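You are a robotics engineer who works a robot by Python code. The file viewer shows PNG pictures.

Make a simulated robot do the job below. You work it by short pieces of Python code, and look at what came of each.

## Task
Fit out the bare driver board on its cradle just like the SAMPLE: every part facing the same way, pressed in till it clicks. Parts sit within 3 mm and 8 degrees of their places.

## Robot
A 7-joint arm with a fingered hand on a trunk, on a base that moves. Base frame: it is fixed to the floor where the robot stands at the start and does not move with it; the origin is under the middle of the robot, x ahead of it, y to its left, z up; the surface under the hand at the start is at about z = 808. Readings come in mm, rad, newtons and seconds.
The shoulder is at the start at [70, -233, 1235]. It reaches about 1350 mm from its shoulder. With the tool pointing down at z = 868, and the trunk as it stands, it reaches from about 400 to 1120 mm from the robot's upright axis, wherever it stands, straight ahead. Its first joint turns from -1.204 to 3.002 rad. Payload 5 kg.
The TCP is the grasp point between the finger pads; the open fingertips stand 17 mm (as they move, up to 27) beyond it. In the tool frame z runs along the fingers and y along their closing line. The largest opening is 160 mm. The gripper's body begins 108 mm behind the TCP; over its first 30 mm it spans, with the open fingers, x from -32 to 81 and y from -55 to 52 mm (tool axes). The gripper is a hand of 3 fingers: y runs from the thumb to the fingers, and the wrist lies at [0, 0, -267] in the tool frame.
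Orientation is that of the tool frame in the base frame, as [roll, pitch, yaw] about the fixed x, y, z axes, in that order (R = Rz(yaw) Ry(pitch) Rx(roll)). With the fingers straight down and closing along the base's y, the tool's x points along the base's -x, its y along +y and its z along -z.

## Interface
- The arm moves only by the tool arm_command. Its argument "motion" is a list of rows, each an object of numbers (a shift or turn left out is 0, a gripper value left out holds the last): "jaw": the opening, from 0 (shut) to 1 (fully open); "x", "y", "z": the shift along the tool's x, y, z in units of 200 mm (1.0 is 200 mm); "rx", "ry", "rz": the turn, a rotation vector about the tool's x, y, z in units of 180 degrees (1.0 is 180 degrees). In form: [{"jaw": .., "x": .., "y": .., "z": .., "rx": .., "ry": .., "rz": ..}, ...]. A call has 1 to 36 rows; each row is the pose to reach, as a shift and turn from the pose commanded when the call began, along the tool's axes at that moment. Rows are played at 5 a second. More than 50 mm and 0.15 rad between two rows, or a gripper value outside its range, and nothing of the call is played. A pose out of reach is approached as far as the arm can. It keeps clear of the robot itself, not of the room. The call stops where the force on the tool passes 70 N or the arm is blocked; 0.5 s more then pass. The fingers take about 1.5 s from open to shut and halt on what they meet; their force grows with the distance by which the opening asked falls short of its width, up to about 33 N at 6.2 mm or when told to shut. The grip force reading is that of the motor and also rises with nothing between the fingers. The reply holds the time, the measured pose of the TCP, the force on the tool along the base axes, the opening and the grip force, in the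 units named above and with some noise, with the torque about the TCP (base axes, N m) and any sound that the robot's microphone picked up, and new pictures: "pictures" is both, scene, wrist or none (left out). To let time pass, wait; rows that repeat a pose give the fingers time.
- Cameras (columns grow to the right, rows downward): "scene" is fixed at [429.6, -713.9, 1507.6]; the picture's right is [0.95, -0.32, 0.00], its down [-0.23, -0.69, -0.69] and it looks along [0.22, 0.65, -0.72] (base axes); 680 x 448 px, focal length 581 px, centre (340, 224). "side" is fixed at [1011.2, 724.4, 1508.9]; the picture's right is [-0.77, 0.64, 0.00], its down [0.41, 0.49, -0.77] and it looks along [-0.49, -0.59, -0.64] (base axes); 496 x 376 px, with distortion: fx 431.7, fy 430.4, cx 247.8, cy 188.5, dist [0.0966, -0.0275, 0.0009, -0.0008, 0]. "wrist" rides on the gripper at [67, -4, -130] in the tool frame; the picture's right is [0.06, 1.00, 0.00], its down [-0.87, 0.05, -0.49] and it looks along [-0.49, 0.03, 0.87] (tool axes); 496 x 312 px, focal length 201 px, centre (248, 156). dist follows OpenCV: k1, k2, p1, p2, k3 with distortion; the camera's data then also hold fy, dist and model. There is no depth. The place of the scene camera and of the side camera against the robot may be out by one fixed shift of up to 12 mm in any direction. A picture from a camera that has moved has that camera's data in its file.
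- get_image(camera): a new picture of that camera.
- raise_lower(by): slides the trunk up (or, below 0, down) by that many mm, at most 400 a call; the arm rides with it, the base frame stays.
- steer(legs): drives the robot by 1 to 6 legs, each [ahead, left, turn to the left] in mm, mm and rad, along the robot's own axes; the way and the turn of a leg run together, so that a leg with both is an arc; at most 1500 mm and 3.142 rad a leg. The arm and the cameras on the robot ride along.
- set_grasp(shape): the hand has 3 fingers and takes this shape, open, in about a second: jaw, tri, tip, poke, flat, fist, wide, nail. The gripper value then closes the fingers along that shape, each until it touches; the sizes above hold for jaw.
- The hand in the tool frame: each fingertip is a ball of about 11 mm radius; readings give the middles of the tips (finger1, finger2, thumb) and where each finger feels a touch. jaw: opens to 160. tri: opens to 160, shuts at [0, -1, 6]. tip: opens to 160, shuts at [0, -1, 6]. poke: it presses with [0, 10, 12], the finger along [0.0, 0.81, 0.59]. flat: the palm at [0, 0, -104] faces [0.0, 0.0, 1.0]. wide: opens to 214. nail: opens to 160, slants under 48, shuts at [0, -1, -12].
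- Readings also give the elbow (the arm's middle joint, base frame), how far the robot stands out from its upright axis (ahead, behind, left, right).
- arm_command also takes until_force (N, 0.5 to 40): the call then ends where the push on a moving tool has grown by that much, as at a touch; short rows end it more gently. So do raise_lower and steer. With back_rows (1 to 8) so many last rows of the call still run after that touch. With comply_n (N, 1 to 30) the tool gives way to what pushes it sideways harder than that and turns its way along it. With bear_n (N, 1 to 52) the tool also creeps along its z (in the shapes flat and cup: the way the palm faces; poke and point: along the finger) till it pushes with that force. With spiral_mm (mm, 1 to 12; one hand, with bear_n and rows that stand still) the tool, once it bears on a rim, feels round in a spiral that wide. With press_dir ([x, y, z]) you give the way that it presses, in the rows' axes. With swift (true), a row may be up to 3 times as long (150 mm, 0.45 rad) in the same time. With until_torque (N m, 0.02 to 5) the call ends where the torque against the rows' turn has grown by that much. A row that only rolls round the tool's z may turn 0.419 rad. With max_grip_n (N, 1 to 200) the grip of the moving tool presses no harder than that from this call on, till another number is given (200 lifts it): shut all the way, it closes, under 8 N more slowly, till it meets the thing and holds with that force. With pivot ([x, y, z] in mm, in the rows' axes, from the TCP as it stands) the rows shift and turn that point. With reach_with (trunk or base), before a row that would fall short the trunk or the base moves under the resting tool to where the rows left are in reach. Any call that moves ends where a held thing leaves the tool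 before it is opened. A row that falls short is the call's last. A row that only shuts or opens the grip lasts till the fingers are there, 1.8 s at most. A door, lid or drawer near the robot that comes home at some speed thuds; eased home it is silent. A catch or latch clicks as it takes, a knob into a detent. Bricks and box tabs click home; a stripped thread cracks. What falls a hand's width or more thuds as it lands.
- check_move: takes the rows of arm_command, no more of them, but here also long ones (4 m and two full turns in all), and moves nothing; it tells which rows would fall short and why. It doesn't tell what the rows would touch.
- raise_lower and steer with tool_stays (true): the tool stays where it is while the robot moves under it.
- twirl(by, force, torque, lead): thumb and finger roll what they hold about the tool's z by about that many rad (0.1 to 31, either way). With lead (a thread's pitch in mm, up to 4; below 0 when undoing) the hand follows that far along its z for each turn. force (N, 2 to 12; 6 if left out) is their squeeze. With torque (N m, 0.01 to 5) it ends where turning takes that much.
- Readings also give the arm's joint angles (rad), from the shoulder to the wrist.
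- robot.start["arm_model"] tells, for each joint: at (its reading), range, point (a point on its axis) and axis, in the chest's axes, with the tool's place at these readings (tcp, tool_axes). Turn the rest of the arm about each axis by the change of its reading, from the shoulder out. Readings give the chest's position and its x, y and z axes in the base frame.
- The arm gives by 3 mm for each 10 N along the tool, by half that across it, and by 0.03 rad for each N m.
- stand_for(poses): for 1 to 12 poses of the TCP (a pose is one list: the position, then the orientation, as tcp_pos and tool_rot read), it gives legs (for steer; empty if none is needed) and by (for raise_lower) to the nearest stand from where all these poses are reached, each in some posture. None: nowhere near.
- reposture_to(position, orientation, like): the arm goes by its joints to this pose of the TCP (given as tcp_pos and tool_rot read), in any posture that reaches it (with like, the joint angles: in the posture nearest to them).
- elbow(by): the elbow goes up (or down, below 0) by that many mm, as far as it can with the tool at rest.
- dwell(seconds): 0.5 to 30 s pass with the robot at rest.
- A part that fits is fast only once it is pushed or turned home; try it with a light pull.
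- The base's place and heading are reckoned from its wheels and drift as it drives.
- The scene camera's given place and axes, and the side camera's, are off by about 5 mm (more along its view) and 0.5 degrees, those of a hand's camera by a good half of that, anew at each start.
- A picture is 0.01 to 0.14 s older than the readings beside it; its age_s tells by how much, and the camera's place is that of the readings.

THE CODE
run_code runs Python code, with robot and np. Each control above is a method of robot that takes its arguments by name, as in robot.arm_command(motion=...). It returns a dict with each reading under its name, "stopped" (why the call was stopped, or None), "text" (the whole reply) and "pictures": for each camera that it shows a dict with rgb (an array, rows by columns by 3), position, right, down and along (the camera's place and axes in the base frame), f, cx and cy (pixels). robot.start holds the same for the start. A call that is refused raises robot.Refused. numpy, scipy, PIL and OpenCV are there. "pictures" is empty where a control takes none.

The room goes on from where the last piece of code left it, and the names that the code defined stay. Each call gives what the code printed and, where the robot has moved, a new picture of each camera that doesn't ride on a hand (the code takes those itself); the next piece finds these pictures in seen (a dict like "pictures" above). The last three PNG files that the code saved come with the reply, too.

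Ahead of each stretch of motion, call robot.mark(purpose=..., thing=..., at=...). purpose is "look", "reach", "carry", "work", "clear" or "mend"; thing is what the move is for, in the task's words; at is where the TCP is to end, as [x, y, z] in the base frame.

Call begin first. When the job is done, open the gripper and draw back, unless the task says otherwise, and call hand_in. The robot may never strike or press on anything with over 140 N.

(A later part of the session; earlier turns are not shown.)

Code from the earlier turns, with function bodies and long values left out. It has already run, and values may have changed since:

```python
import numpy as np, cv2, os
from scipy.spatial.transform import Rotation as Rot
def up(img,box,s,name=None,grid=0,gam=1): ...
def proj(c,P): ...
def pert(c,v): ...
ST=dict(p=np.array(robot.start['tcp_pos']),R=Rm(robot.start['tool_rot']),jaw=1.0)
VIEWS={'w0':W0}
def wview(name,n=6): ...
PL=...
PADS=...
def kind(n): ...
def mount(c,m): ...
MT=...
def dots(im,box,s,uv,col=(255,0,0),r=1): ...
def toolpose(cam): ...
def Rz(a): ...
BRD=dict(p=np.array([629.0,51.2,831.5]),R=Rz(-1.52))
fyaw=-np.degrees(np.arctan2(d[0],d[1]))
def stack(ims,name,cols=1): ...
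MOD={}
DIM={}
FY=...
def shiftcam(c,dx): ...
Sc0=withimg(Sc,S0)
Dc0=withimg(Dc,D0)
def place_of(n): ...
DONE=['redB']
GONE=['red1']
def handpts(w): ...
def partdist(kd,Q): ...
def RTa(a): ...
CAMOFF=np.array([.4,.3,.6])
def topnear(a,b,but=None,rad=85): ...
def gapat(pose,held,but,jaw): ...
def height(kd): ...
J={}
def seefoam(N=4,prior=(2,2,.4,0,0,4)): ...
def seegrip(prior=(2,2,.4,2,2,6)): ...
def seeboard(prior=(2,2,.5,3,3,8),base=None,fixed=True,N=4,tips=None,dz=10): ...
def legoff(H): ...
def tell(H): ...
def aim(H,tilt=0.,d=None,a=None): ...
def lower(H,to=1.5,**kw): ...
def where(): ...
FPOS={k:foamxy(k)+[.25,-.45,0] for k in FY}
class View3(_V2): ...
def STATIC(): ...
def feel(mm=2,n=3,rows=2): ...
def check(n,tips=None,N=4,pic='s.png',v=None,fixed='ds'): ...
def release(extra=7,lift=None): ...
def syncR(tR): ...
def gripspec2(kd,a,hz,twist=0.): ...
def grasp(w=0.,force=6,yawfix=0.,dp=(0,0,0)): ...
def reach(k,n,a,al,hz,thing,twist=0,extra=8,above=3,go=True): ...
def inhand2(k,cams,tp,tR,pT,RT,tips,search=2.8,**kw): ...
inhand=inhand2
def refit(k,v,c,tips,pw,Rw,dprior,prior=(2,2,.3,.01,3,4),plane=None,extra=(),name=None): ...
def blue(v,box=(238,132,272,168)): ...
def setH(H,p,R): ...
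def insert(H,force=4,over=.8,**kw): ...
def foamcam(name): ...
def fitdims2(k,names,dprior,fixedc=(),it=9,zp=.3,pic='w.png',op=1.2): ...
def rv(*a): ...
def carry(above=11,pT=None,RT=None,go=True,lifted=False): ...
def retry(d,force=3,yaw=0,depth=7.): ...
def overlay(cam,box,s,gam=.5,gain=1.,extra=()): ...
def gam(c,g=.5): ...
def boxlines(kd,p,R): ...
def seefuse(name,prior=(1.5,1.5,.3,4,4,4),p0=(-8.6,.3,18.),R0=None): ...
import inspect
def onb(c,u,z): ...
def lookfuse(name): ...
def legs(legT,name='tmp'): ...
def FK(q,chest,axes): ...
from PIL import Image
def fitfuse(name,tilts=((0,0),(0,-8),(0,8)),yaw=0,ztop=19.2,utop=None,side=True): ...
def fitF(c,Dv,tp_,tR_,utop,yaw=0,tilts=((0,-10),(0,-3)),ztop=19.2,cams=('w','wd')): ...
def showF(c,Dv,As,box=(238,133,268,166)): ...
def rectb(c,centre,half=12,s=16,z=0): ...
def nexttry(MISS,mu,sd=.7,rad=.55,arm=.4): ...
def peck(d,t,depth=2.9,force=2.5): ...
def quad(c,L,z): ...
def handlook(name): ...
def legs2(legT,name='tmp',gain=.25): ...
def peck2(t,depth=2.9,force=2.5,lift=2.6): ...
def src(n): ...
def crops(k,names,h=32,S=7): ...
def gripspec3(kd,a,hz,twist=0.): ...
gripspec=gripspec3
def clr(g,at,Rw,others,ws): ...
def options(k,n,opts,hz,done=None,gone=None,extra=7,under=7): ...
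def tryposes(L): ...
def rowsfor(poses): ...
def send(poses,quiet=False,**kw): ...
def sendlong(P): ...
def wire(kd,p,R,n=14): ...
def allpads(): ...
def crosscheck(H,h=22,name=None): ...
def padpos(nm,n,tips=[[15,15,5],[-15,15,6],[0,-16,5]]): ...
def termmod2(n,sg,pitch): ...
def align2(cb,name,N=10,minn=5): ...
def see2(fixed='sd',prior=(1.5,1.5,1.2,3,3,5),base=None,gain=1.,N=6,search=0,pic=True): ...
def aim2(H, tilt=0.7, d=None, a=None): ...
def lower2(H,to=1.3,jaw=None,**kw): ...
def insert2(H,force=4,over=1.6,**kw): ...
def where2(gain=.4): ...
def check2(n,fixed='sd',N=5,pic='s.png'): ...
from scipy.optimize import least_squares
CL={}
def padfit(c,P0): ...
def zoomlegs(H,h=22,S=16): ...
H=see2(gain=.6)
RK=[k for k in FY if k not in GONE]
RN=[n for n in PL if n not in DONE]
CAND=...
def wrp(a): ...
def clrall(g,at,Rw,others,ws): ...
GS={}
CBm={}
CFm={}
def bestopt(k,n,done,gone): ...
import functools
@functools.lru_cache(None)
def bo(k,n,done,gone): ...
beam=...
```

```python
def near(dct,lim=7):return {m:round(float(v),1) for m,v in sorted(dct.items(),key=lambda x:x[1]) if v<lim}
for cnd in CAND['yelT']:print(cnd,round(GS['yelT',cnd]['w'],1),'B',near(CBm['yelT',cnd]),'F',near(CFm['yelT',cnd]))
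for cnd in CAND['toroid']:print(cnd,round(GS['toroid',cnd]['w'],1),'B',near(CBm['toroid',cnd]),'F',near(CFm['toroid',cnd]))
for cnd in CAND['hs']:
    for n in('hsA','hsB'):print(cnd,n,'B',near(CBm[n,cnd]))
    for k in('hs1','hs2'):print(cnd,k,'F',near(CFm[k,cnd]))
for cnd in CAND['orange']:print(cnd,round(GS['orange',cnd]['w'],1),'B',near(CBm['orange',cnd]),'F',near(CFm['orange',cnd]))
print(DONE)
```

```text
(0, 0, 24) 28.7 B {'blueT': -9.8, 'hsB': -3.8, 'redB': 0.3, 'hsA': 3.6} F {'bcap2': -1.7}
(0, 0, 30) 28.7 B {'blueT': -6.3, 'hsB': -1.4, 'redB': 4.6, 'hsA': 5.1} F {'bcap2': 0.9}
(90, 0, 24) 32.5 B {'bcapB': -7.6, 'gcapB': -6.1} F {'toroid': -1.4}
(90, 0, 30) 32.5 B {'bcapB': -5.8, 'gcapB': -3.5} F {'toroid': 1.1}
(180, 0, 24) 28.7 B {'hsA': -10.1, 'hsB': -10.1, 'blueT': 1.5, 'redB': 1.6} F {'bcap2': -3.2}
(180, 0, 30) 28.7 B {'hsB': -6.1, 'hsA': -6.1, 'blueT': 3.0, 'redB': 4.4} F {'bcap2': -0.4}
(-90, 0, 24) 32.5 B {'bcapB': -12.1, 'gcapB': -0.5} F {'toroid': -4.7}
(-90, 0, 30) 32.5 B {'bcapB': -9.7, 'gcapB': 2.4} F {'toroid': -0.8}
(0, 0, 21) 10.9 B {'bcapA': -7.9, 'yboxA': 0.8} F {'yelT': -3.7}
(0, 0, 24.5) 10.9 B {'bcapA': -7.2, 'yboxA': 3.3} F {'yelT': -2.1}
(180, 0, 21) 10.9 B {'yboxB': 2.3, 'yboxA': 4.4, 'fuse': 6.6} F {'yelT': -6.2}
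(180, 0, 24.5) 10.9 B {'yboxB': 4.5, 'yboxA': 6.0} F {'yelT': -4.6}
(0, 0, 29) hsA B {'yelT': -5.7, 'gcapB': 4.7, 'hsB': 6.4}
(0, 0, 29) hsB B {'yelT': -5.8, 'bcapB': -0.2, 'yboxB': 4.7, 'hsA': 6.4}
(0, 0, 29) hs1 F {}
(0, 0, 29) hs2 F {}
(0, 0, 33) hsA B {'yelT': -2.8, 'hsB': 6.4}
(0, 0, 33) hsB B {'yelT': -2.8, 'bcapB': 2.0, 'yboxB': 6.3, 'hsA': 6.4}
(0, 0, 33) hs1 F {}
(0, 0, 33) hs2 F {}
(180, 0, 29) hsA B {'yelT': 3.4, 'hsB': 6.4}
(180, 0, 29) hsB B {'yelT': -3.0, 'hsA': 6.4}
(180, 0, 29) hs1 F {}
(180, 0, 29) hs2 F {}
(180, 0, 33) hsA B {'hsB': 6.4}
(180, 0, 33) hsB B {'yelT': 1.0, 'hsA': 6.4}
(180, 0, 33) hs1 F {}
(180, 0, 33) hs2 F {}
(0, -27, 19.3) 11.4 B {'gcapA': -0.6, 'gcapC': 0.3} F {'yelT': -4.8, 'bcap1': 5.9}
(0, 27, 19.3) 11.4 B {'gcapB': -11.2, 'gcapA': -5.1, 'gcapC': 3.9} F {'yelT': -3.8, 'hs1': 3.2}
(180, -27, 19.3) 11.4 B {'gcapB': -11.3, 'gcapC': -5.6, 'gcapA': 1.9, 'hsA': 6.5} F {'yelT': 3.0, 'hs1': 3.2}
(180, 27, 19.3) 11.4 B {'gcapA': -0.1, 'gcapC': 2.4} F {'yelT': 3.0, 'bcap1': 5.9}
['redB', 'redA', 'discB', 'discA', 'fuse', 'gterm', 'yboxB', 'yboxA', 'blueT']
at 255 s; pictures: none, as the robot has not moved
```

```python
@functools.lru_cache(None)
def allopts(k,n,done,gone):
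    out=[]
    for cnd in CAND[kind(k)]:
        a,t,hz=cnd;ap=wrp(a+t)
        if ap>161 or ap<-168:continue
        cb=min([v for m,v in CBm[n,cnd].items() if m in done]+[99])
        for sym in ((0,180) if kind(k) in('yelT','toroid') else (0,)):
            al=wrp(a+t-FY[k]+sym)
            if al<-150:al+=360
            if al>181:continue
            a2=wrp(a+sym);a2=180 if a2==-180 else a2
            cf=min([v for m,v in CFm[k,(a2,t,hz)].items() if m not in gone]+[99])
            cl=min(cb,cf-1.5+(2.5 if k=='yelT' else 0));sc=min(cl,4)+.1*min(cl,8)-3*max(0,2.5-cl)-max(abs(al-ap)-60,0)/200-abs(ap)/400-.08*(hz-min(c[2] for c in CAND[kind(k)]))
            out.append((sc,round(cb,1),round(cf,1),a,t,hz,ap,al))
    return sorted(out,reverse=True)[:5]
def planorder(a0):
    ks=[k for k in RK if k not in GONE];beam=[(0,(),frozenset(DONE),frozenset(GONE),a0)]
    for step in range(len(ks)):
        nb={}
        for s,pl,dn,gn_,aa in beam:
            for k in ks:
                if k in gn_:continue
                for n in RN:
                    if n in dn or kind(n)!=kind(k):continue
                    for o in allopts(k,n,dn,gn_):
                        c_=s+o[0]-max(abs(o[7]-aa)-60,0)/200;key=(dn|{n},gn_|{k},o[6])
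                        if key not in nb or nb[key][0]<c_:nb[key]=(c_,pl+((k,n,o),),*key)
        beam=sorted(nb.values(),key=lambda x:-x[0])[:12000]
    s,pl=beam[0][:2];print(s)
    for q in pl:print(q[0],q[1],np.round(q[2],1))
planorder(0)
```

```text
30.201879386804578
hs1 hsA [ 4.6 43.2 14.8  0.   0.  29.   0.  90. ]
gcap3 gcapB [  4.4  12.   77.3 135.  -27.   22.  108.   18. ]
hs2 hsB [  3.9   4.7  16.9   0.    0.   29.    0.  180. ]
yelT yelT [ -0.4   2.4   1.1 -90.    0.   30.  -90.   90. ]
bcap1 bcapB [   3.4    5.1   17.9   30.     0.    33.    30.  -150. ]
orange orange [  4.1  17.9  41.8   0.  -27.   19.3 -27.  153. ]
gcap1 gcapC [   3.6    6.    19.3 -120.   -27.    22.  -147.    33. ]
toroid toroid [  3.2   3.3  40.9   0.    0.   24.5   0.  -90. ]
gcap2 gcapA [  4.6   6.7  10.4 -15.  -27.   22.  -42.  -42. ]
bcap2 bcapA [ -0.6   1.9  99.  -15.    0.   37.  -15.  -15. ]
at 255 s; pictures: none, as the robot has not moved
```

```python
s_=inspect.getsource(allopts.__wrapped__).replace('ap<-168','ap<-181');exec(s_);planorder(0)
tryposes([((625,-294,890),-90),((631,115,890),-184),((631,115,856),-184)])
```

```text
35.077755618220735
hs1 hsB [ 4.3  4.7 14.8  0.   0.  29.   0.  90. ]
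yelT yelT [ 0.2  7.4  1.1 90.   0.  30.  90.  90. ]
gcap1 gcapB [  4.    7.3  19.  -15.  -27.   22.  -42.  138. ]
bcap2 bcapA [ 4.   4.3 14.1  0.   0.  33.   0.   0. ]
bcap1 bcapB [  2.8   3.7  16.3 135.    0.   33.  135.  -45. ]
orange orange [  4.1  17.9  41.8   0.  -27.   19.3 -27.  153. ]
gcap2 gcapC [  4.6  13.2  46.1 -45.  -27.   22.  -72.  -72. ]
toroid toroid [   3.6    4.5   99.   180.     0.    24.5 -180.   -90. ]
gcap3 gcapA [   4.4    6.7   99.   -15.   -27.    22.   -42.  -132. ]
hs2 hsA [   3.3    6.4   99.   180.     0.    33.  -180.     0. ]
8 every row is in reach
at 255 s; pictures: scene, side
```

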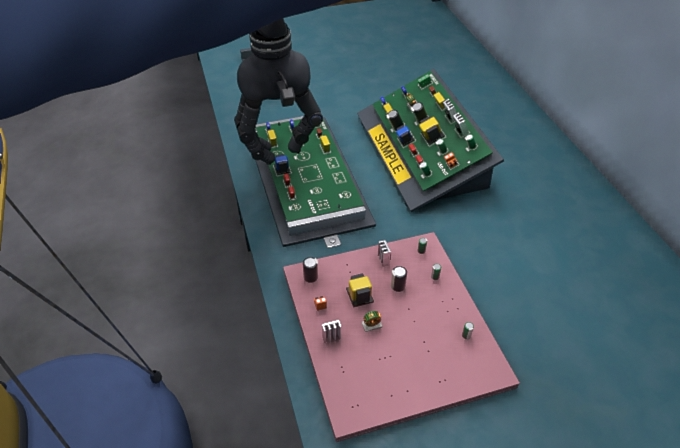

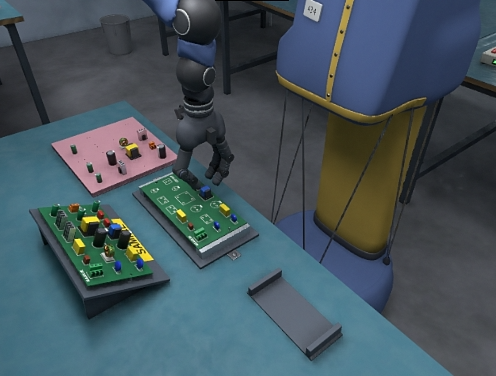

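```python
d=fitdims2('hs1',['gterm_f','ybox1_f','ybox2_f','disc1_f'],[.7]*9,[Sc0,Dc0],pic='t.png')
print(DIM['hs']);print(gripspec('hs',0,29,0))
```

```text
hs1 d [0.6  0.16 0.25] yaw -0.2 dims [-1.51  1.42  9.3  23.51 31.59  1.88  4.29  9.49 17.86] sd [0.03 0.03 0.03 0.02 0.05 0.01 0.07 0.1  0.23] off [ 0.27  0.16 -0.11  0.19 -1.08 -1.23  1.14 -0.65 -0.59 -0.58  0.14 -0.32] e 4.1
[np.float64(-1.5351370431320819), np.float64(1.5943157640190577), np.float64(9.719883847462196), np.float64(23.90917903113638), np.float64(32.45692279439646), np.float64(2.3455777840977574), np.float64(4.662755701105835), np.float64(10.351504723449672), np.float64(18.306862619724793)]
{'RT': array([[ 0., -1., -0.],
       [-1., -0., -0.],
       [ 0.,  0., -1.]]), 'pT': array([ 0.  ,  4.18, 29.  ]), 'w': np.float64(10.559999999991131), 'kd': 'hs'}
at 255 s; pictures: t.png
```

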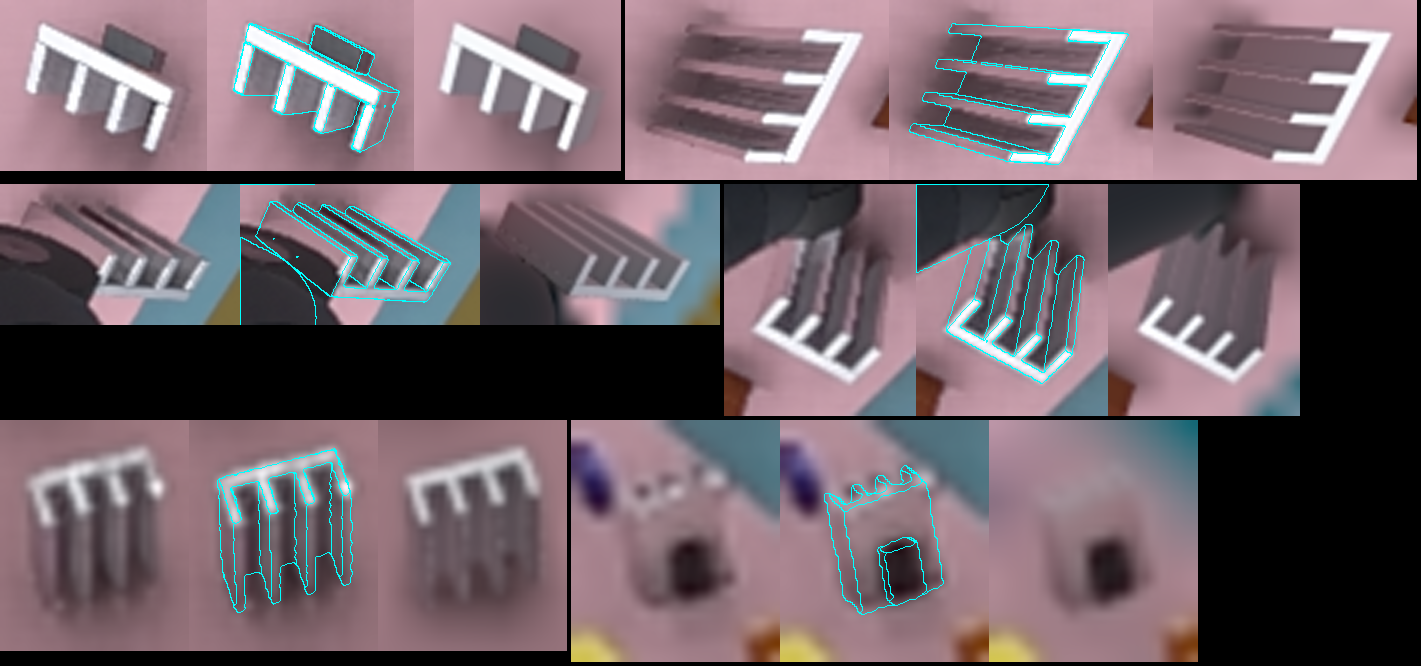

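```python
def outline(c,n,guess):
    P0=place_of(n);s=10;a=rectb(c,P0,half=22,s=s).mean(-1);g=np.arange(-22,22,1/s);gy=g[::-1];out=[]
    x0,x1,y0,y1=guess
    for ax,v in((0,x0),(0,x1),(1,y0),(1,y1)):
        if ax==0:m=(gy>y0+2)&(gy<y1-2);pr=np.median(a[m],0);t=g
        else:m=(g>x0+2)&(g<x1-2);pr=np.median(a[:,m],1);t=gy
        k=abs(t-v)<1.6;w=np.clip(pr[k]-np.percentile(pr[k],45),0,None);out.append((w*t[k]).sum()/w.sum())
    return np.round(out,2)
for nm in ['redA_b23','redA_c','discB_c','discB_b30','fuse_c']:
    print(nm,'hsA',outline(CL[nm],'hsA',(-7.6,10,-13,13)),'hsB',outline(CL[nm],'hsB',(-7.6,10,-13,13)),'blueT',outline(CL[nm],'blueT',(-13,13,-14.6,14.6)),'gterm',outline(CL[nm],'gterm',(-12.6,12.6,-9.4,9.4)),'ybox',outline(CL[nm],'yboxB',(-6.4,6.4,-14.3,14.3)))
ims=[]
for nm in ['yboxB_c','yboxB_b%d'%0,'fuse_c','blueT_c']:
    if nm in VIEWS:ims.append(up(VIEWS[nm]['rgbf']*1.1,(0,0,496,312),2,None,50,.9))
stack(ims,'s.png',2)
```

```text
redA_b23 hsA [ -7.36   9.78 -12.94  12.88] hsB [ -6.72  10.5  -12.94  12.12] blueT [-12.99  12.76 -14.69  14.34] gterm [-12.59  13.68 -10.33   8.45] ybox [ -5.45   7.38 -15.21  13.95]
redA_c hsA [ -7.4    9.76 -12.95  12.85] hsB [ -7.34   9.81 -12.96  11.64] blueT [-12.99  12.45 -14.67  14.39] gterm [-11.62  13.6   -8.78   8.54] ybox [ -5.42   7.25 -13.32  14.48]
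code174:7: RuntimeWarning: invalid value encountered in scalar divide
  k=abs(t-v)<1.6;w=np.clip(pr[k]-np.percentile(pr[k],45),0,None);out.append((w*t[k]).sum()/w.sum())
discB_c hsA [nan nan nan nan] hsB [nan nan nan nan] blueT [-12.98  12.73 -14.7   14.49] gterm [-12.28  12.28  -9.01   8.66] ybox [ -6.43   6.27 -14.01  13.75]
discB_b30 hsA [nan nan nan nan] hsB [nan nan nan nan] blueT [-12.99  12.71 -14.68  14.51] gterm [-12.29  12.28  -9.02   8.63] ybox [ -6.42   6.27 -13.95  13.8 ]
fuse_c hsA [-7.4   9.74   nan 12.82] hsB [ -7.39   9.8  -12.85  12.79] blueT [-12.78  12.83 -14.69  13.41] gterm [-12.13  13.58  -8.67  10.29] ybox [ -6.45   6.22 -13.96  14.27]
at 255 s; pictures: s.png
```

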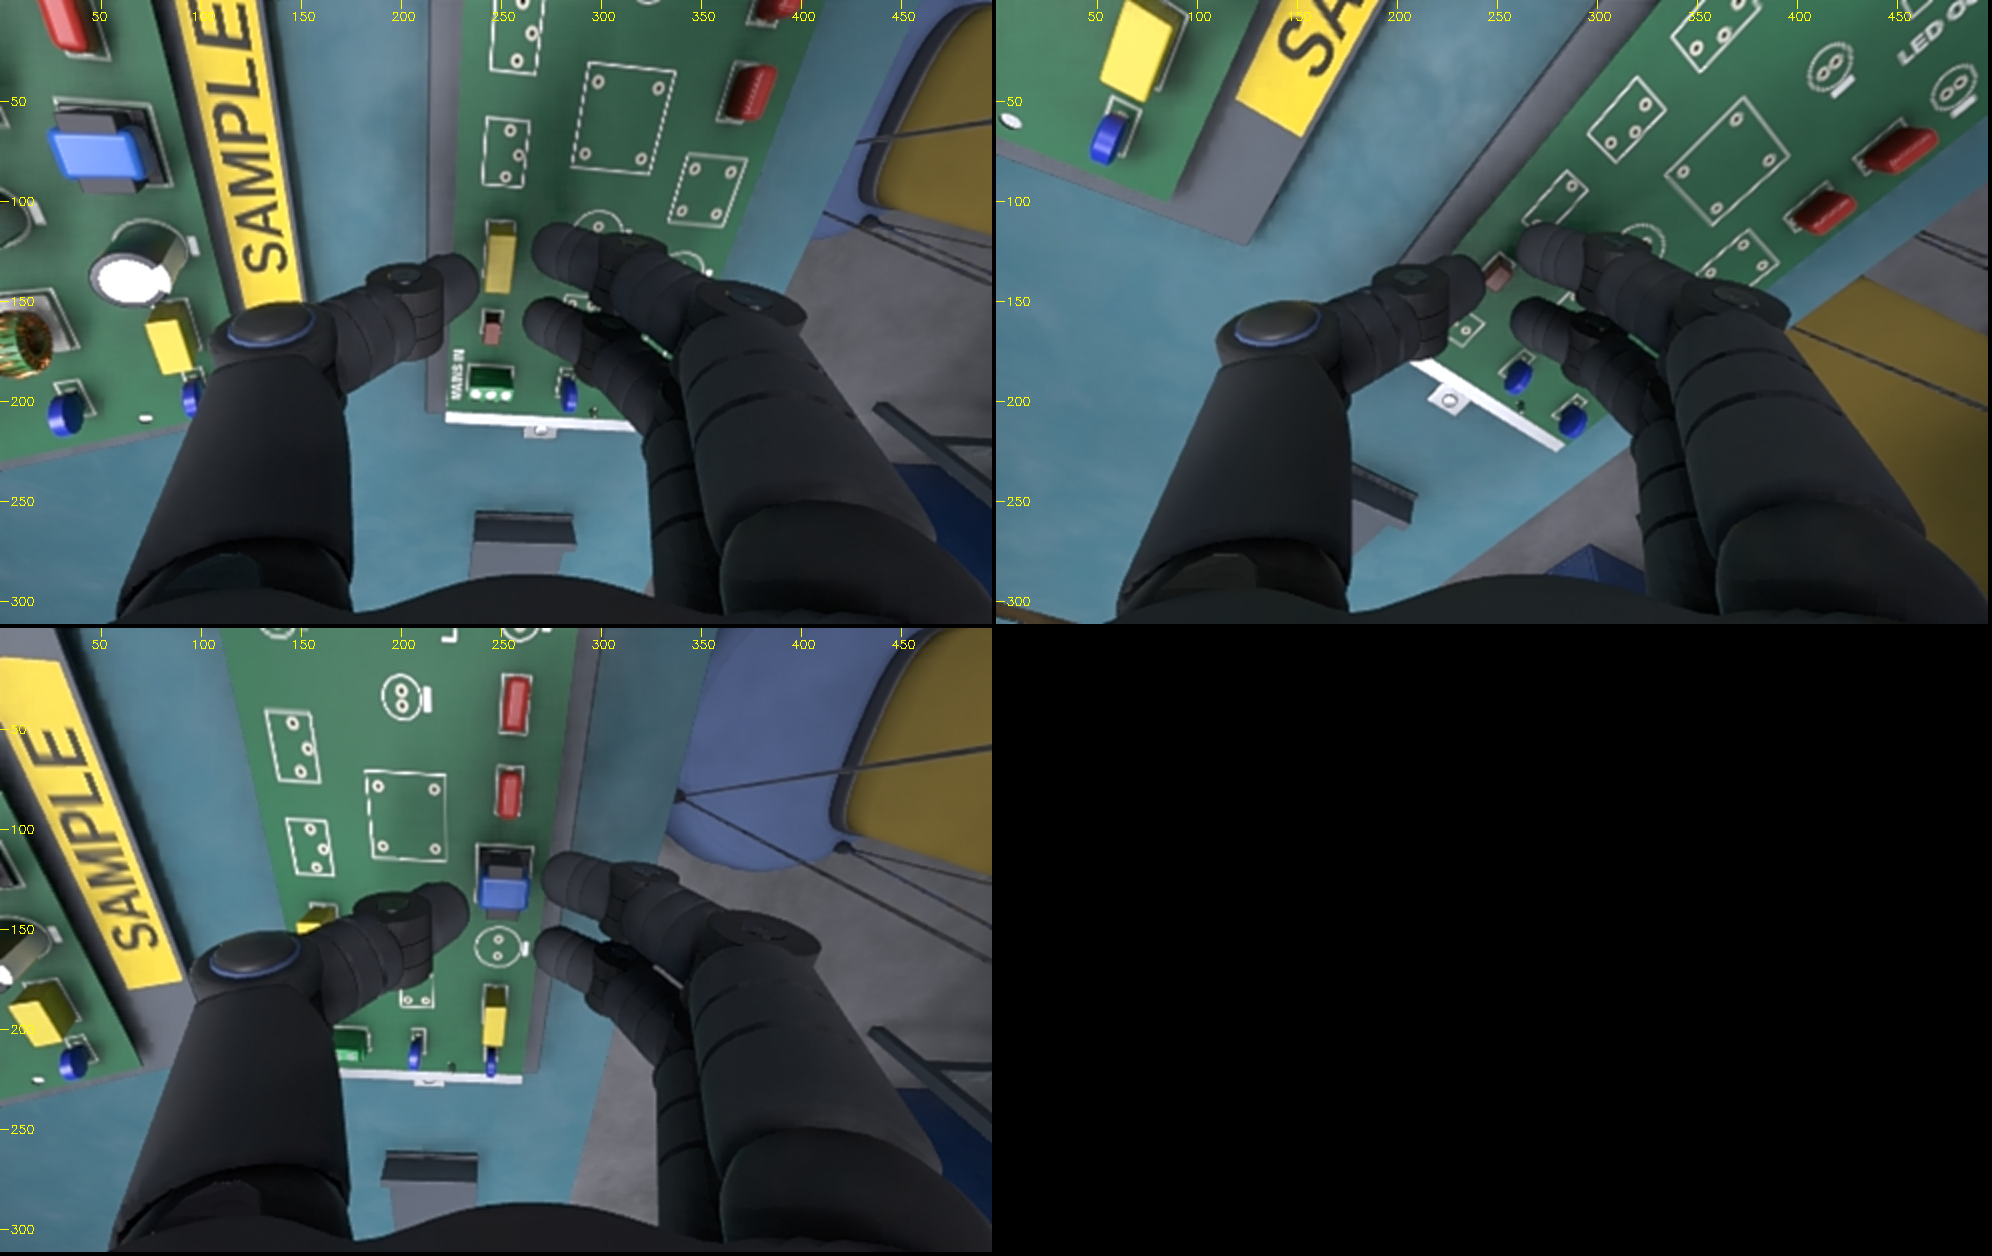

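```python
import scipy.ndimage as ndi
def foamholes(gone):return np.array([FPOS[k]+Rz(fyaw+FY[k])@[x,y,0] for k in gone for x,y in PADS[kind(k)]]),[k for k in gone for _ in PADS[kind(k)]]
def foamloc(c,gone,pr=(3,3,3,.25,.25,.3),verbose=True):
    Pw,nm=foamholes(gone);g=c['rgbf'].mean(-1);bg=ndi.median_filter(g,9);dk=np.clip(1-g/np.maximum(bg,1),0,1);pink=ndi.median_filter(c['rgbf'][...,0]-c['rgbf'][...,1],9)
    lab,nl=ndi.label((dk>.2)&(pink>12));B=[]
    for i,sl in enumerate(ndi.find_objects(lab)):
        y0,x0=int((sl[0].start+sl[0].stop-1)/2+.5),int((sl[1].start+sl[1].stop-1)/2+.5)
        if sl[0].stop-sl[0].start>6 or sl[1].stop-sl[1].start>6 or not(4<x0<491 and 4<y0<307):continue
        w=np.clip(dk[y0-3:y0+4,x0-3:x0+4]-.06,0,None);ring=dk[y0-4:y0+5,x0-4:x0+5].copy();ring[1:-1,1:-1]=0
        if ring.max()>.15:continue
        Y,X=np.mgrid[y0-3:y0+4,x0-3:x0+4];B.append([(w*X).sum()/w.sum(),(w*Y).sum()/w.sum()])
    B=np.array(B);x=np.zeros(6);cam=lambda x:pert(c,np.r_[x[:3],np.radians(x[3:])])
    if len(B)<3:return c,0
    for thr in (5,2,1):
        U=proj(cam(x),Pw);D_=np.linalg.norm(U[:,None]-B[None],axis=2);j=D_.argmin(1);m=D_.min(1)<thr
        if m.sum()<3:return c,0
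        x=least_squares(lambda x:np.r_[(proj(cam(x),Pw[m])-B[j[m]]).ravel()/.12,x/np.array(pr)],x,loss='soft_l1').x
    res=proj(cam(x),Pw[m])-B[j[m]]
    if verbose:print('foamloc',np.round(x,2),'n',m.sum(),sorted(set(np.array(nm)[m])),'rms',np.round(np.sqrt((res**2).mean()),2))
    return cam(x),m.sum()
DIM['hs']=[float(x) for x in d]
for nm,gone in (('gterm_f',GONE[:5]),('ybox1_f',GONE[:6]),('ybox2_f',GONE[:7]),('blueT_f',GONE[:8])):
    c,n_=foamloc(foamcam(nm),gone);tp,tR=toolpose(c);tips=VIEWS[nm]['read']['fingertips']
    for k in ('hs1','hs2',nm[:-2]):
        u=proj(c,FPOS[k]+[0,0,20])[0]
        if not(10<u[0]<486 and 10<u[1]<290) or (k=='hs2' and nm in('gterm_f','ybox1_f')):continue
        Rw=Rz(fyaw+FY[k]);A=inhand(k,[c],tp,tR,tR.T@(FPOS[k]-tp),tR.T@Rw,tips,prior=(1.5,1.5,.01,.01,.01,2),search=0);print('  ',nm,k,Rw.T@(A['pw']-FPOS[k]),round(A['e'],1))
```

```text
foamloc [-0.45  0.45  1.08 -0.02 -0.01 -0.06] n 4 [np.str_('disc1'), np.str_('disc2')] rms 0.02
   gterm_f hs1 [-0.45  0.07  0.  ] 3.1
   gterm_f gterm [ 0.16 -0.15 -0.  ] 2.2
foamloc [-0.32 -1.98  2.17  0.05  0.13  0.18] n 5 [np.str_('disc1'), np.str_('disc2'), np.str_('fuse')] rms 0.04
   ybox1_f hs1 [-0.57  0.    0.02] 4.2
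   ybox1_f ybox1 [ 0.05 -0.16 -0.  ] 2.4
foamloc [0.6  0.33 2.53 0.03 0.1  0.06] n 8 [np.str_('disc1'), np.str_('gterm'), np.str_('red1'), np.str_('red2')] rms 0.08
   ybox2_f hs1 [-0. -0.  0.] 5.2
   ybox2_f hs2 [-0.17  0.18  0.03] 4.7
   ybox2_f ybox2 [-0.1  0.5  0. ] 2.2
foamloc [ 1.42 -0.84  0.44 -0.    0.01  0.08] n 5 [np.str_('gterm'), np.str_('red2')] rms 0.05
   blueT_f hs1 [-0.05 -0.02 -0.  ] 4.3
   blueT_f hs2 [-0.  0.  0.] 4.6
   blueT_f blueT [-0.03  0.25  0.  ] 2.6
at 255 s; pictures: none, as the robot has not moved
```

```python
dd=list(DIM['hs']);dd[0]-=.5;dd[1]-=.5;dd[2]-=.5;DIM['hs']=dd
def seefoam(N=4,prior=(1,1,.3,.3,.3,3)):
    v=wview(J['k']+'_f',N);tips=J['r']['fingertips'];c,n_=foamloc(shiftcam(mount(v,MT),CAMOFF+[0,0,1.3]),GONE);tp,tR=toolpose(c);g=J['g']
    A=inhand(J['k'],[c],tp,tR,tR.T@(J['pw']-tp),tR.T@J['Rw'],tips,prior=prior if n_>=4 else (2,2,.5,.3,.3,3),search=0 if n_>=4 else 2.1);A.update(tp=tp,tR=tR,c=c)
    print('foam: tool',tp,'err',tp-ST['p'],'part in tool',A['p'],'want',g['pT'],'turn',np.degrees(Rot.from_matrix(g['RT'].T@A['R']).as_rotvec()),'e',round(A['e'],1),'on grid',J['Rw'].T@(A['pw']-J['pw']))
    J['Hf']=A;ST['p']=tp.copy();stack([A['V'][0].pic()],'s.png');up(v['rgbf'],(0,0,496,312),2,None,50,.8).save('w.png');return A
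options('hs1','hsB',[(0,90,0)],29,extra=10,under=4)
A=reach('hs1','hsB',0,90,29.,'heatsink',extra=11,above=3)
```

```text
hs1 hsB a 0 al 90 tw 0 w 10.0 board {'yboxB': 4.9} foam {}
grip [ 0.    3.49 29.  ] w 10.0 tcp [ 564.63 -295.85  843.  ] alpha 90
path rows 13 top 883 gap (14.6, 'blueT', 0)
t 258.4 tcp [565.7, -297.6, 845.8] err [ 1.07 -1.75 -0.2 ] rot err deg [ 0.11 -0.25 -0.09] F [0.9, 0.2, 0.4] T [0.0, -0.01, 0.02] w 20.8 ff 0.1 stop None
   | joints allow a turn about the tool's z of: [1.571, -4.189]
foamloc [-1.57 -1.13 -0.89  0.11 -0.03  0.1 ] n 13 [np.str_('blueT'), np.str_('disc1'), np.str_('fuse'), np.str_('gterm'), np.str_('red2'), np.str_('ybox2')] rms 0.08
foam: tool [ 565.3  -296.8   845.88] err [ 0.67 -0.95 -0.12] part in tool [ 0.49  4.21 32.19] want [ 0.    3.49 29.  ] turn [ 0.16 -0.47 -0.65] e 3.2 on grid [ 0.04  0.3  -0.29]
Traceback (most recent call last):
  File "code176", line 8, in <module>
    A=reach('hs1','hsB',0,90,29.,'heatsink',extra=11,above=3)
  File "code59", line 10, in reach
    robot.mark(purpose='reach',thing=thing,at=[float(x) for x in tp]);J['r']=sendlong(P);return seefoam()
                                                                                                ~~~~~~~^^
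  File "code176", line 6, in seefoam
    J['Hf']=A;ST['p']=tp.copy();stack([A['V'][0].pic()],'s.png');up(v['rgbf'],(0,0,496,312),2,None,50,.8).save('w.png');return A
                                                                 ^^^^^^^^^^^^^^^^^^^^^^^^^^^^^^^^^^^^^^^^^^^^^
AttributeError: 'numpy.ndarray' object has no attribute 'save'. Did you mean: 'ravel'?
at 258 s; pictures: scene, side, s.png
```

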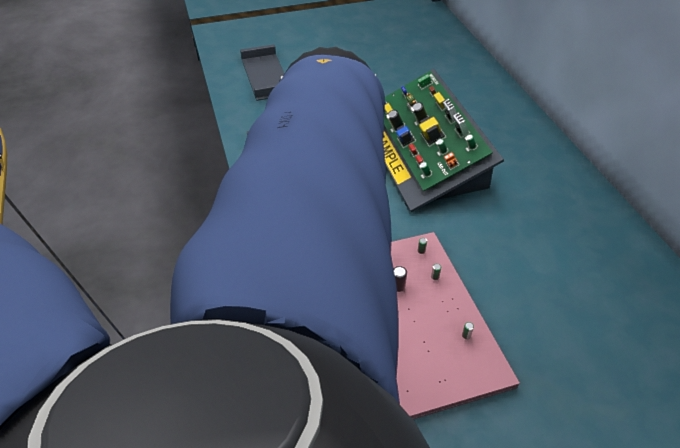

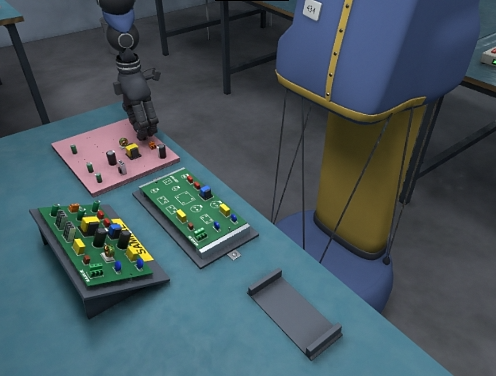

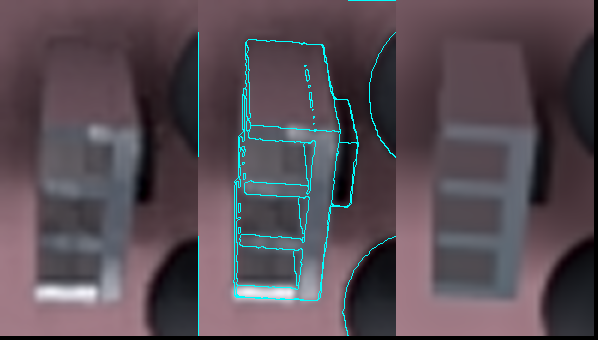

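```python
exec(inspect.getsource(seefoam).replace("up(v['rgbf'],(0,0,496,312),2,None,50,.8).save('w.png')","stack([up(v['rgbf'],(0,0,496,312),2,None,50,.8)],'w.png')"))
def seegrip2(prior=(.7,.7,.3,2,2,3)):
    v=J['vg'];tips=J['r']['fingertips'];c,n_=foamloc(shiftcam(mount(v,MT),CAMOFF+[0,0,1.3]),GONE);tp,tR=toolpose(c);g=J['g'];Hf=J['Hf']
    p0=tR.T@(J['pw']-tp);R0=tR.T@J['Rw']
    A=inhand(J['k'],[c],tp,tR,p0,R0,tips,prior=prior,pivot=(0,0,0),search=0);A.update(tp=tp,tR=tR,c=c,p0=p0,R0=R0)
    print('grid says',p0,np.degrees(Rot.from_matrix(g['RT'].T@R0).as_rotvec()),'fit',A['p'],np.degrees(Rot.from_matrix(g['RT'].T@A['R']).as_rotvec()),'e',round(A['e'],1))
    ST['p']=(ST['p']+tp)/2;stack([A['V'][0].pic()],'d.png');J['G']=A;return A
grasp(w=0.,force=8);G=seegrip2()
```

```text
t 259.8 tcp [564.9, -295.9, 843.3] err [0.08 0.16 0.61] rot err deg [ 0.1  -0.36 -0.09] F [0.5, 0.8, -0.5] T [0.03, -0.01, 0.05] w 7.9 ff 8.2 stop None
   | mean force: [0.6, 0.34, -0.12]
   | touch: [[12.0, 6.9, 5.8], [-11.9, 6.6, 5.6], [1.2, -3.9, 4.7]]
   | joints allow a turn about the tool's z of: [1.571, -4.363]
[[15.4, 15.1, 6.1], [-14.5, 14.7, 6.5], [0.2, -12.9, 3.7]]
foamloc [-0.85 -0.22  0.36  0.12 -0.08 -0.02] n 12 [np.str_('blueT'), np.str_('disc1'), np.str_('fuse'), np.str_('red2'), np.str_('ybox2')] rms 0.06
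grid says [ 0.33  3.07 28.93] [-0.14 -0.33  0.  ] fit [-0.14  2.73 28.86] [-0.06 -3.95 -0.96] e 3.2
at 260 s; pictures: scene, side, d.png
```

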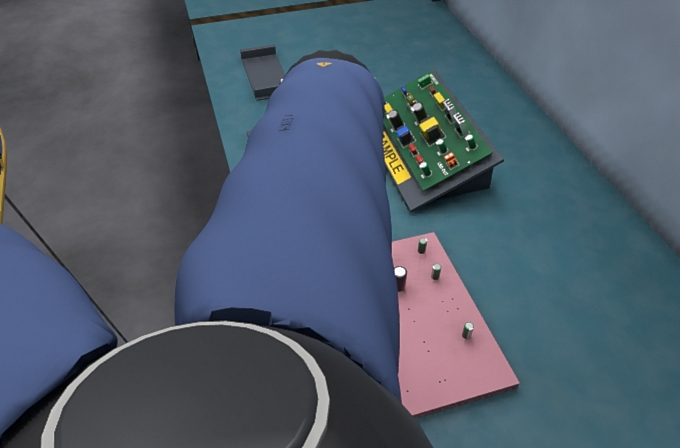

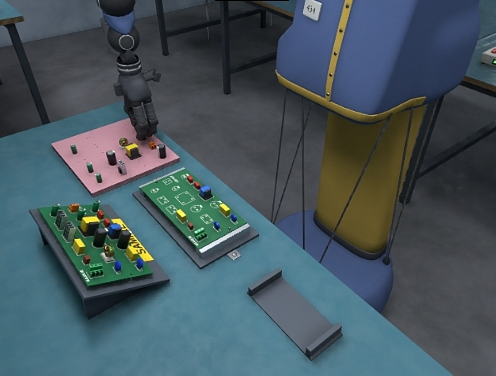

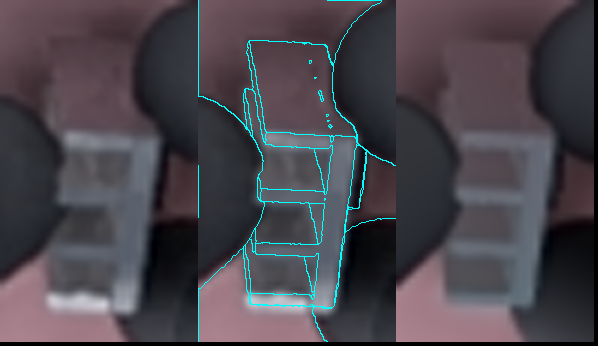

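```python
RTc=J['g']['RT']@rv(0,-2,-.5);carry(above=11.5,pT=G['p']+[0,.3,0],RT=RTc);J['base']=dict(p=G['p'],R=G['R']);H=see2(search=1.4);crosscheck(H,h=24);Image.open('s.png').save('t.png');stack([q.pic() for q in H['V']],'s.png')
```

```text
path rows 16 top 895 gap (10.9, 'yboxB', 15)
t 263.4 tcp [678.8, 36.9, 871.9] err [ 2.   -0.79  0.16] rot err deg [ 0.23 -0.4  -0.21] F [0.5, 0.0, 0.0] T [-0.03, -0.02, 0.0] w 7.5 ff 8.2 stop None
   | touch: [[11.1, 6.7, 6.1], [-13.3, 6.4, 6.3], [-1.1, -5.0, 5.0]]
   | joints allow a turn about the tool's z of: [2.967, -3.142]
[[15.4, 15.1, 6.1], [-15.4, 13.6, 6.2], [-0.6, -13.9, 5.3]]
2 0.02 0.06] n 9466 ncc 0.92 tool [677.51  38.05 871.61] err [ 0.71  0.36 -0.13]
scene aligned by [-0.04  0.44  0.47] 9; side aligned by [-0.16  0.53 -0.46] 2; 
part in tool [-1.24  2.5  27.55] [ 2.32 -2.46 -1.82] sd [0.03 0.04 0.05 0.14 0.19 0.09] e 3.6 
  LEGS off [1.44 1.81 6.17] turn [ 2.41 -0.65 -1.5 ]
at 263 s; pictures: scene, side, t.png, s.png
```

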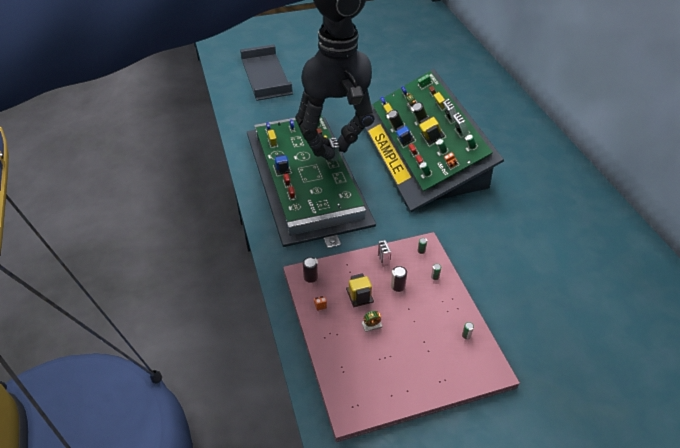

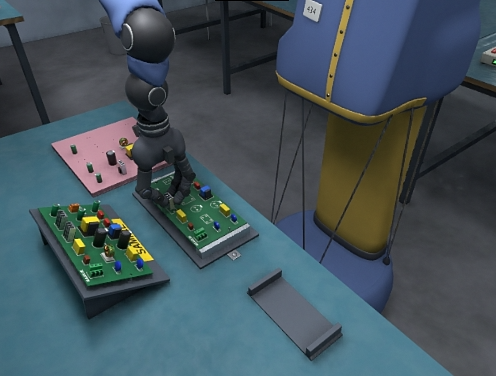

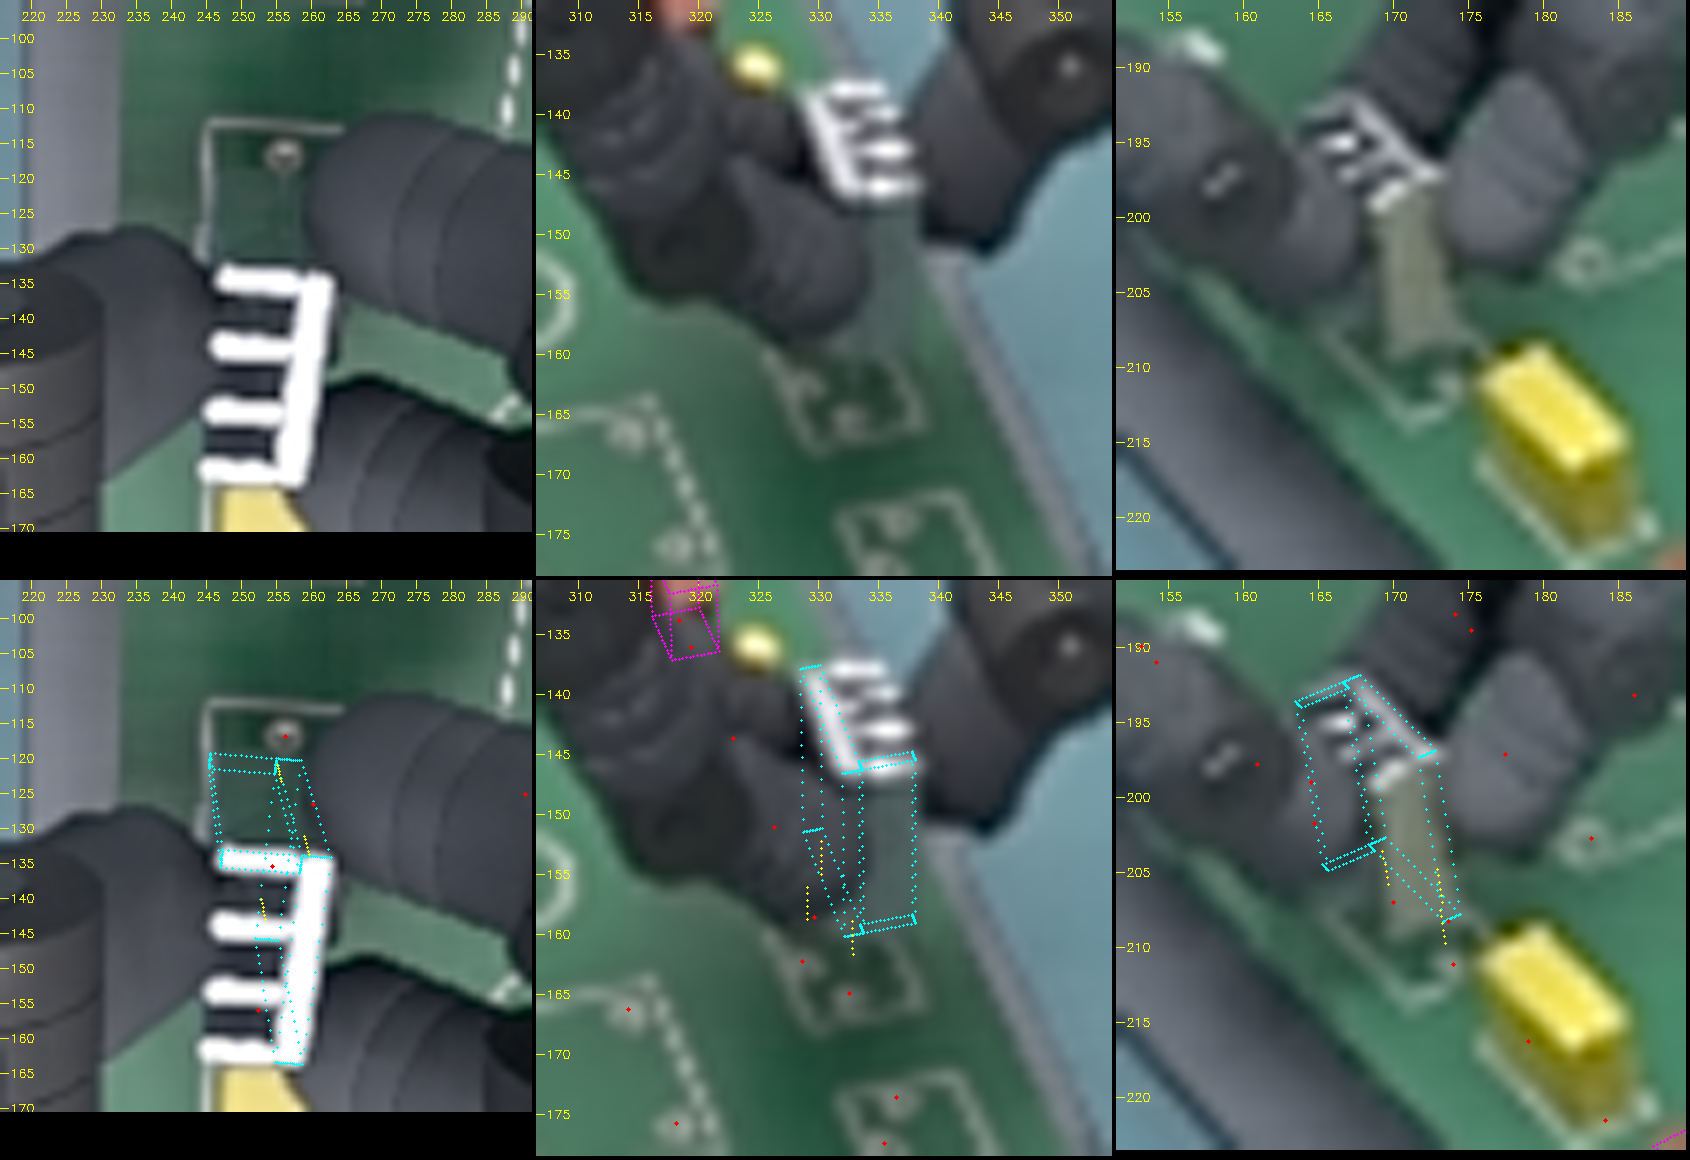

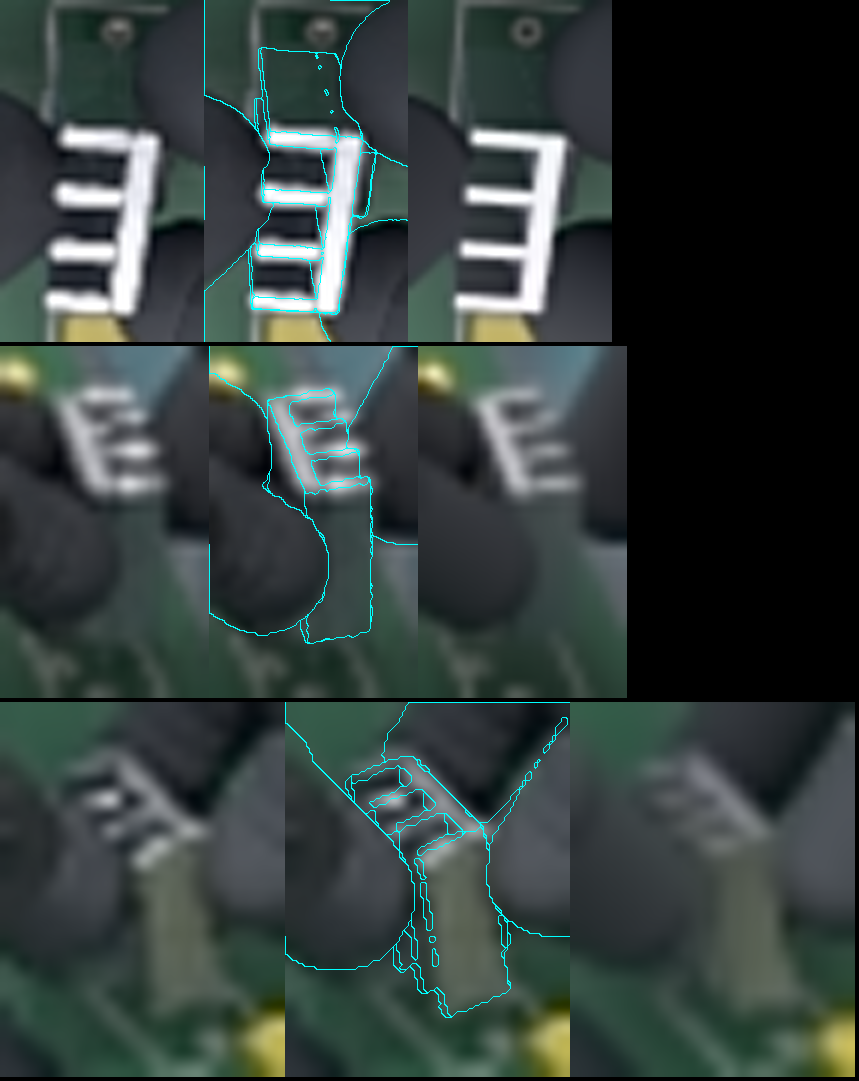

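```python
hs0=list(DIM['hs'])
def bloom(b):
    x0,x1,x2,L,h,ft,tx,ty,th=hs0;return [x0-b,x1+b,x2+b,L+2*b,h,ft+2*b,tx-b,ty,th]
tips_=J['r']['fingertips'];out=[]
for b in (0,.2,.35):
  DIM['hs']=bloom(b)
  for ty in (-4,0):
    R0_=J['g']['RT']@rv(-.1,ty,-1.5);top=G['p']+G['R']@[0,0,30];p0_=top-R0_@[0,0,30];p0_[2]=28.93
    A=inhand('hs1',H['cs'],H['tp'],H['tR'],p0_,R0_,tips_,prior=(1,1,.08,.15,3,3),pivot=(0,0,30),plane=(BRD['p'],BRD['R']),search=0);A.update(tp=H['tp'],tR=H['tR'],c=H['c'],cs=H['cs'],lag=H['lag']);print(b,ty,A['p'],round(A['e'],2),legoff(A));out.append(A)
DIM['hs']=hs0
c=H['c'];box=(240,108,268,140);a=c['rgbf'];lo,hi=np.percentile(a[119:131,246:258].mean(-1),[2,98]);print(lo,hi)
im=up(np.clip((a-a[124,252]+18)*7,0,255),box,24,None,1,1);i2=im.copy();A=out[3];dots(i2,box,24,proj(c,wire('hs',A['pw'],A['Rw'],30)),(0,255,255),1);dots(i2,box,24,proj(c,allpads()),(255,0,0),3);stack([im,i2],'t.png',2)
```

```text
0 -4 [-0.55  2.39 28.43] 3.62 (array([1.57, 0.9 , 5.27]), array([ 0.51, -1.05, -1.23]))
0 0 [-0.57  2.42 28.25] 3.58 (array([1.53, 0.94, 5.45]), array([ 0.64, -0.89, -1.27]))
0.2 -4 [-0.7   2.4  28.36] 3.51 (array([1.55, 1.09, 5.34]), array([ 0.73, -0.98, -1.63]))
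0.2 0 [-0.64  2.5  28.42] 3.5 (array([1.44, 1.01, 5.28]), array([ 0.55, -0.83, -1.52]))
0.35 -4 [-0.86  2.56 28.52] 3.53 (array([1.37, 1.25, 5.19]), array([ 0.77, -0.85, -1.52]))
0.35 0 [-0.93  2.59 28.47] 3.54 (array([1.33, 1.32, 5.24]), array([ 0.84, -0.77, -1.63]))
25.564445838928222 53.45666381835936
at 263 s; pictures: t.png
```

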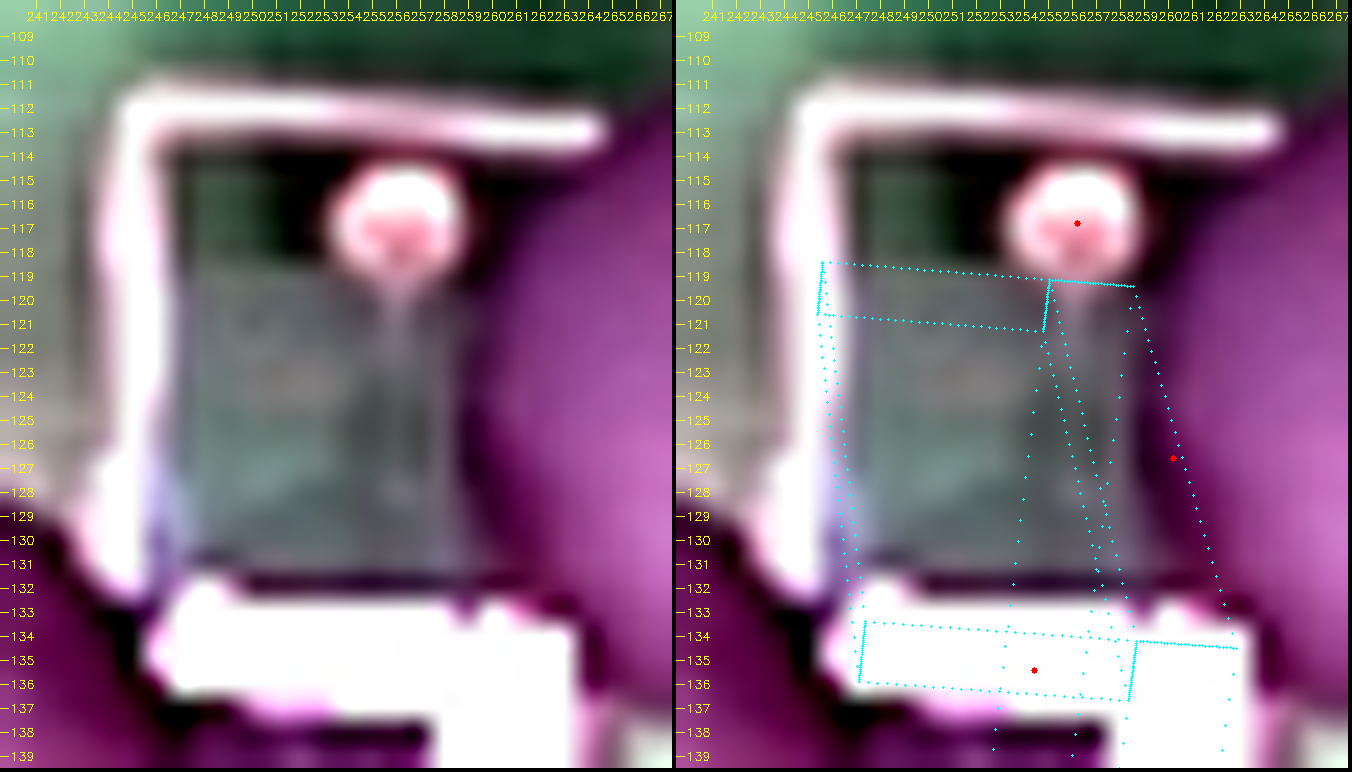

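```python
H=J['H']=out[3];DIM['hs']=bloom(.2);lower2(H,to=1.2,tilt=.6)
H=see2(gain=.6,prior=(1,1,.08,.2,2,3));DIM['hs']=hs0
def faint(H,box=(240,108,268,140),ref=(124,252)):
    c=H['c'];a=c['rgbf'];im=up(np.clip((a-a[ref]+18)*7,0,255),box,20,None,1,1);i2=im.copy();dots(i2,box,20,proj(c,wire(J['kd'],H['pw'],H['Rw'],30)),(0,255,255),1);dots(i2,box,20,proj(c,allpads()),(255,0,0),3);stack([im,i2],'t.png',2)
faint(H)
```

```text
t 264.2 tcp [676.1, 38.1, 869.9] err [-0.27  0.73  2.4 ] rot err deg [ 0.32 -0.16 -0.25] F [0.9, 0.4, -0.2] T [0.0, 0.01, 0.01] w 7.5 ff 8.1 stop None
   | touch: [[11.0, 7.4, 5.8], [-13.6, 6.3, 6.0], [-1.1, -5.8, 5.2]]
   | joints allow a turn about the tool's z of: [2.967, -3.142]
[[15.4, 15.1, 6.1], [-15.4, 13.6, 6.2], [-0.6, -13.9, 5.3]]
2 0.02 0.06] n 9751 ncc 0.92 tool [675.74  38.92 868.34] err [-0.62  1.55  0.84]
scene aligned by [-0.05  0.42  0.45] 9; side aligned by [ 0.26  0.33 -0.46] 3; 
part in tool [-1.48  2.54 28.2 ] [ 2.07 -2.53 -2.09] sd [0.03 0.03 0.04 0.1  0.2  0.09] e 3.5 
  LEGS off [-0.87  2.59  2.28] turn [ 1.88  0.02 -0.22]
at 264 s; pictures: scene, side, s.png, t.png
```

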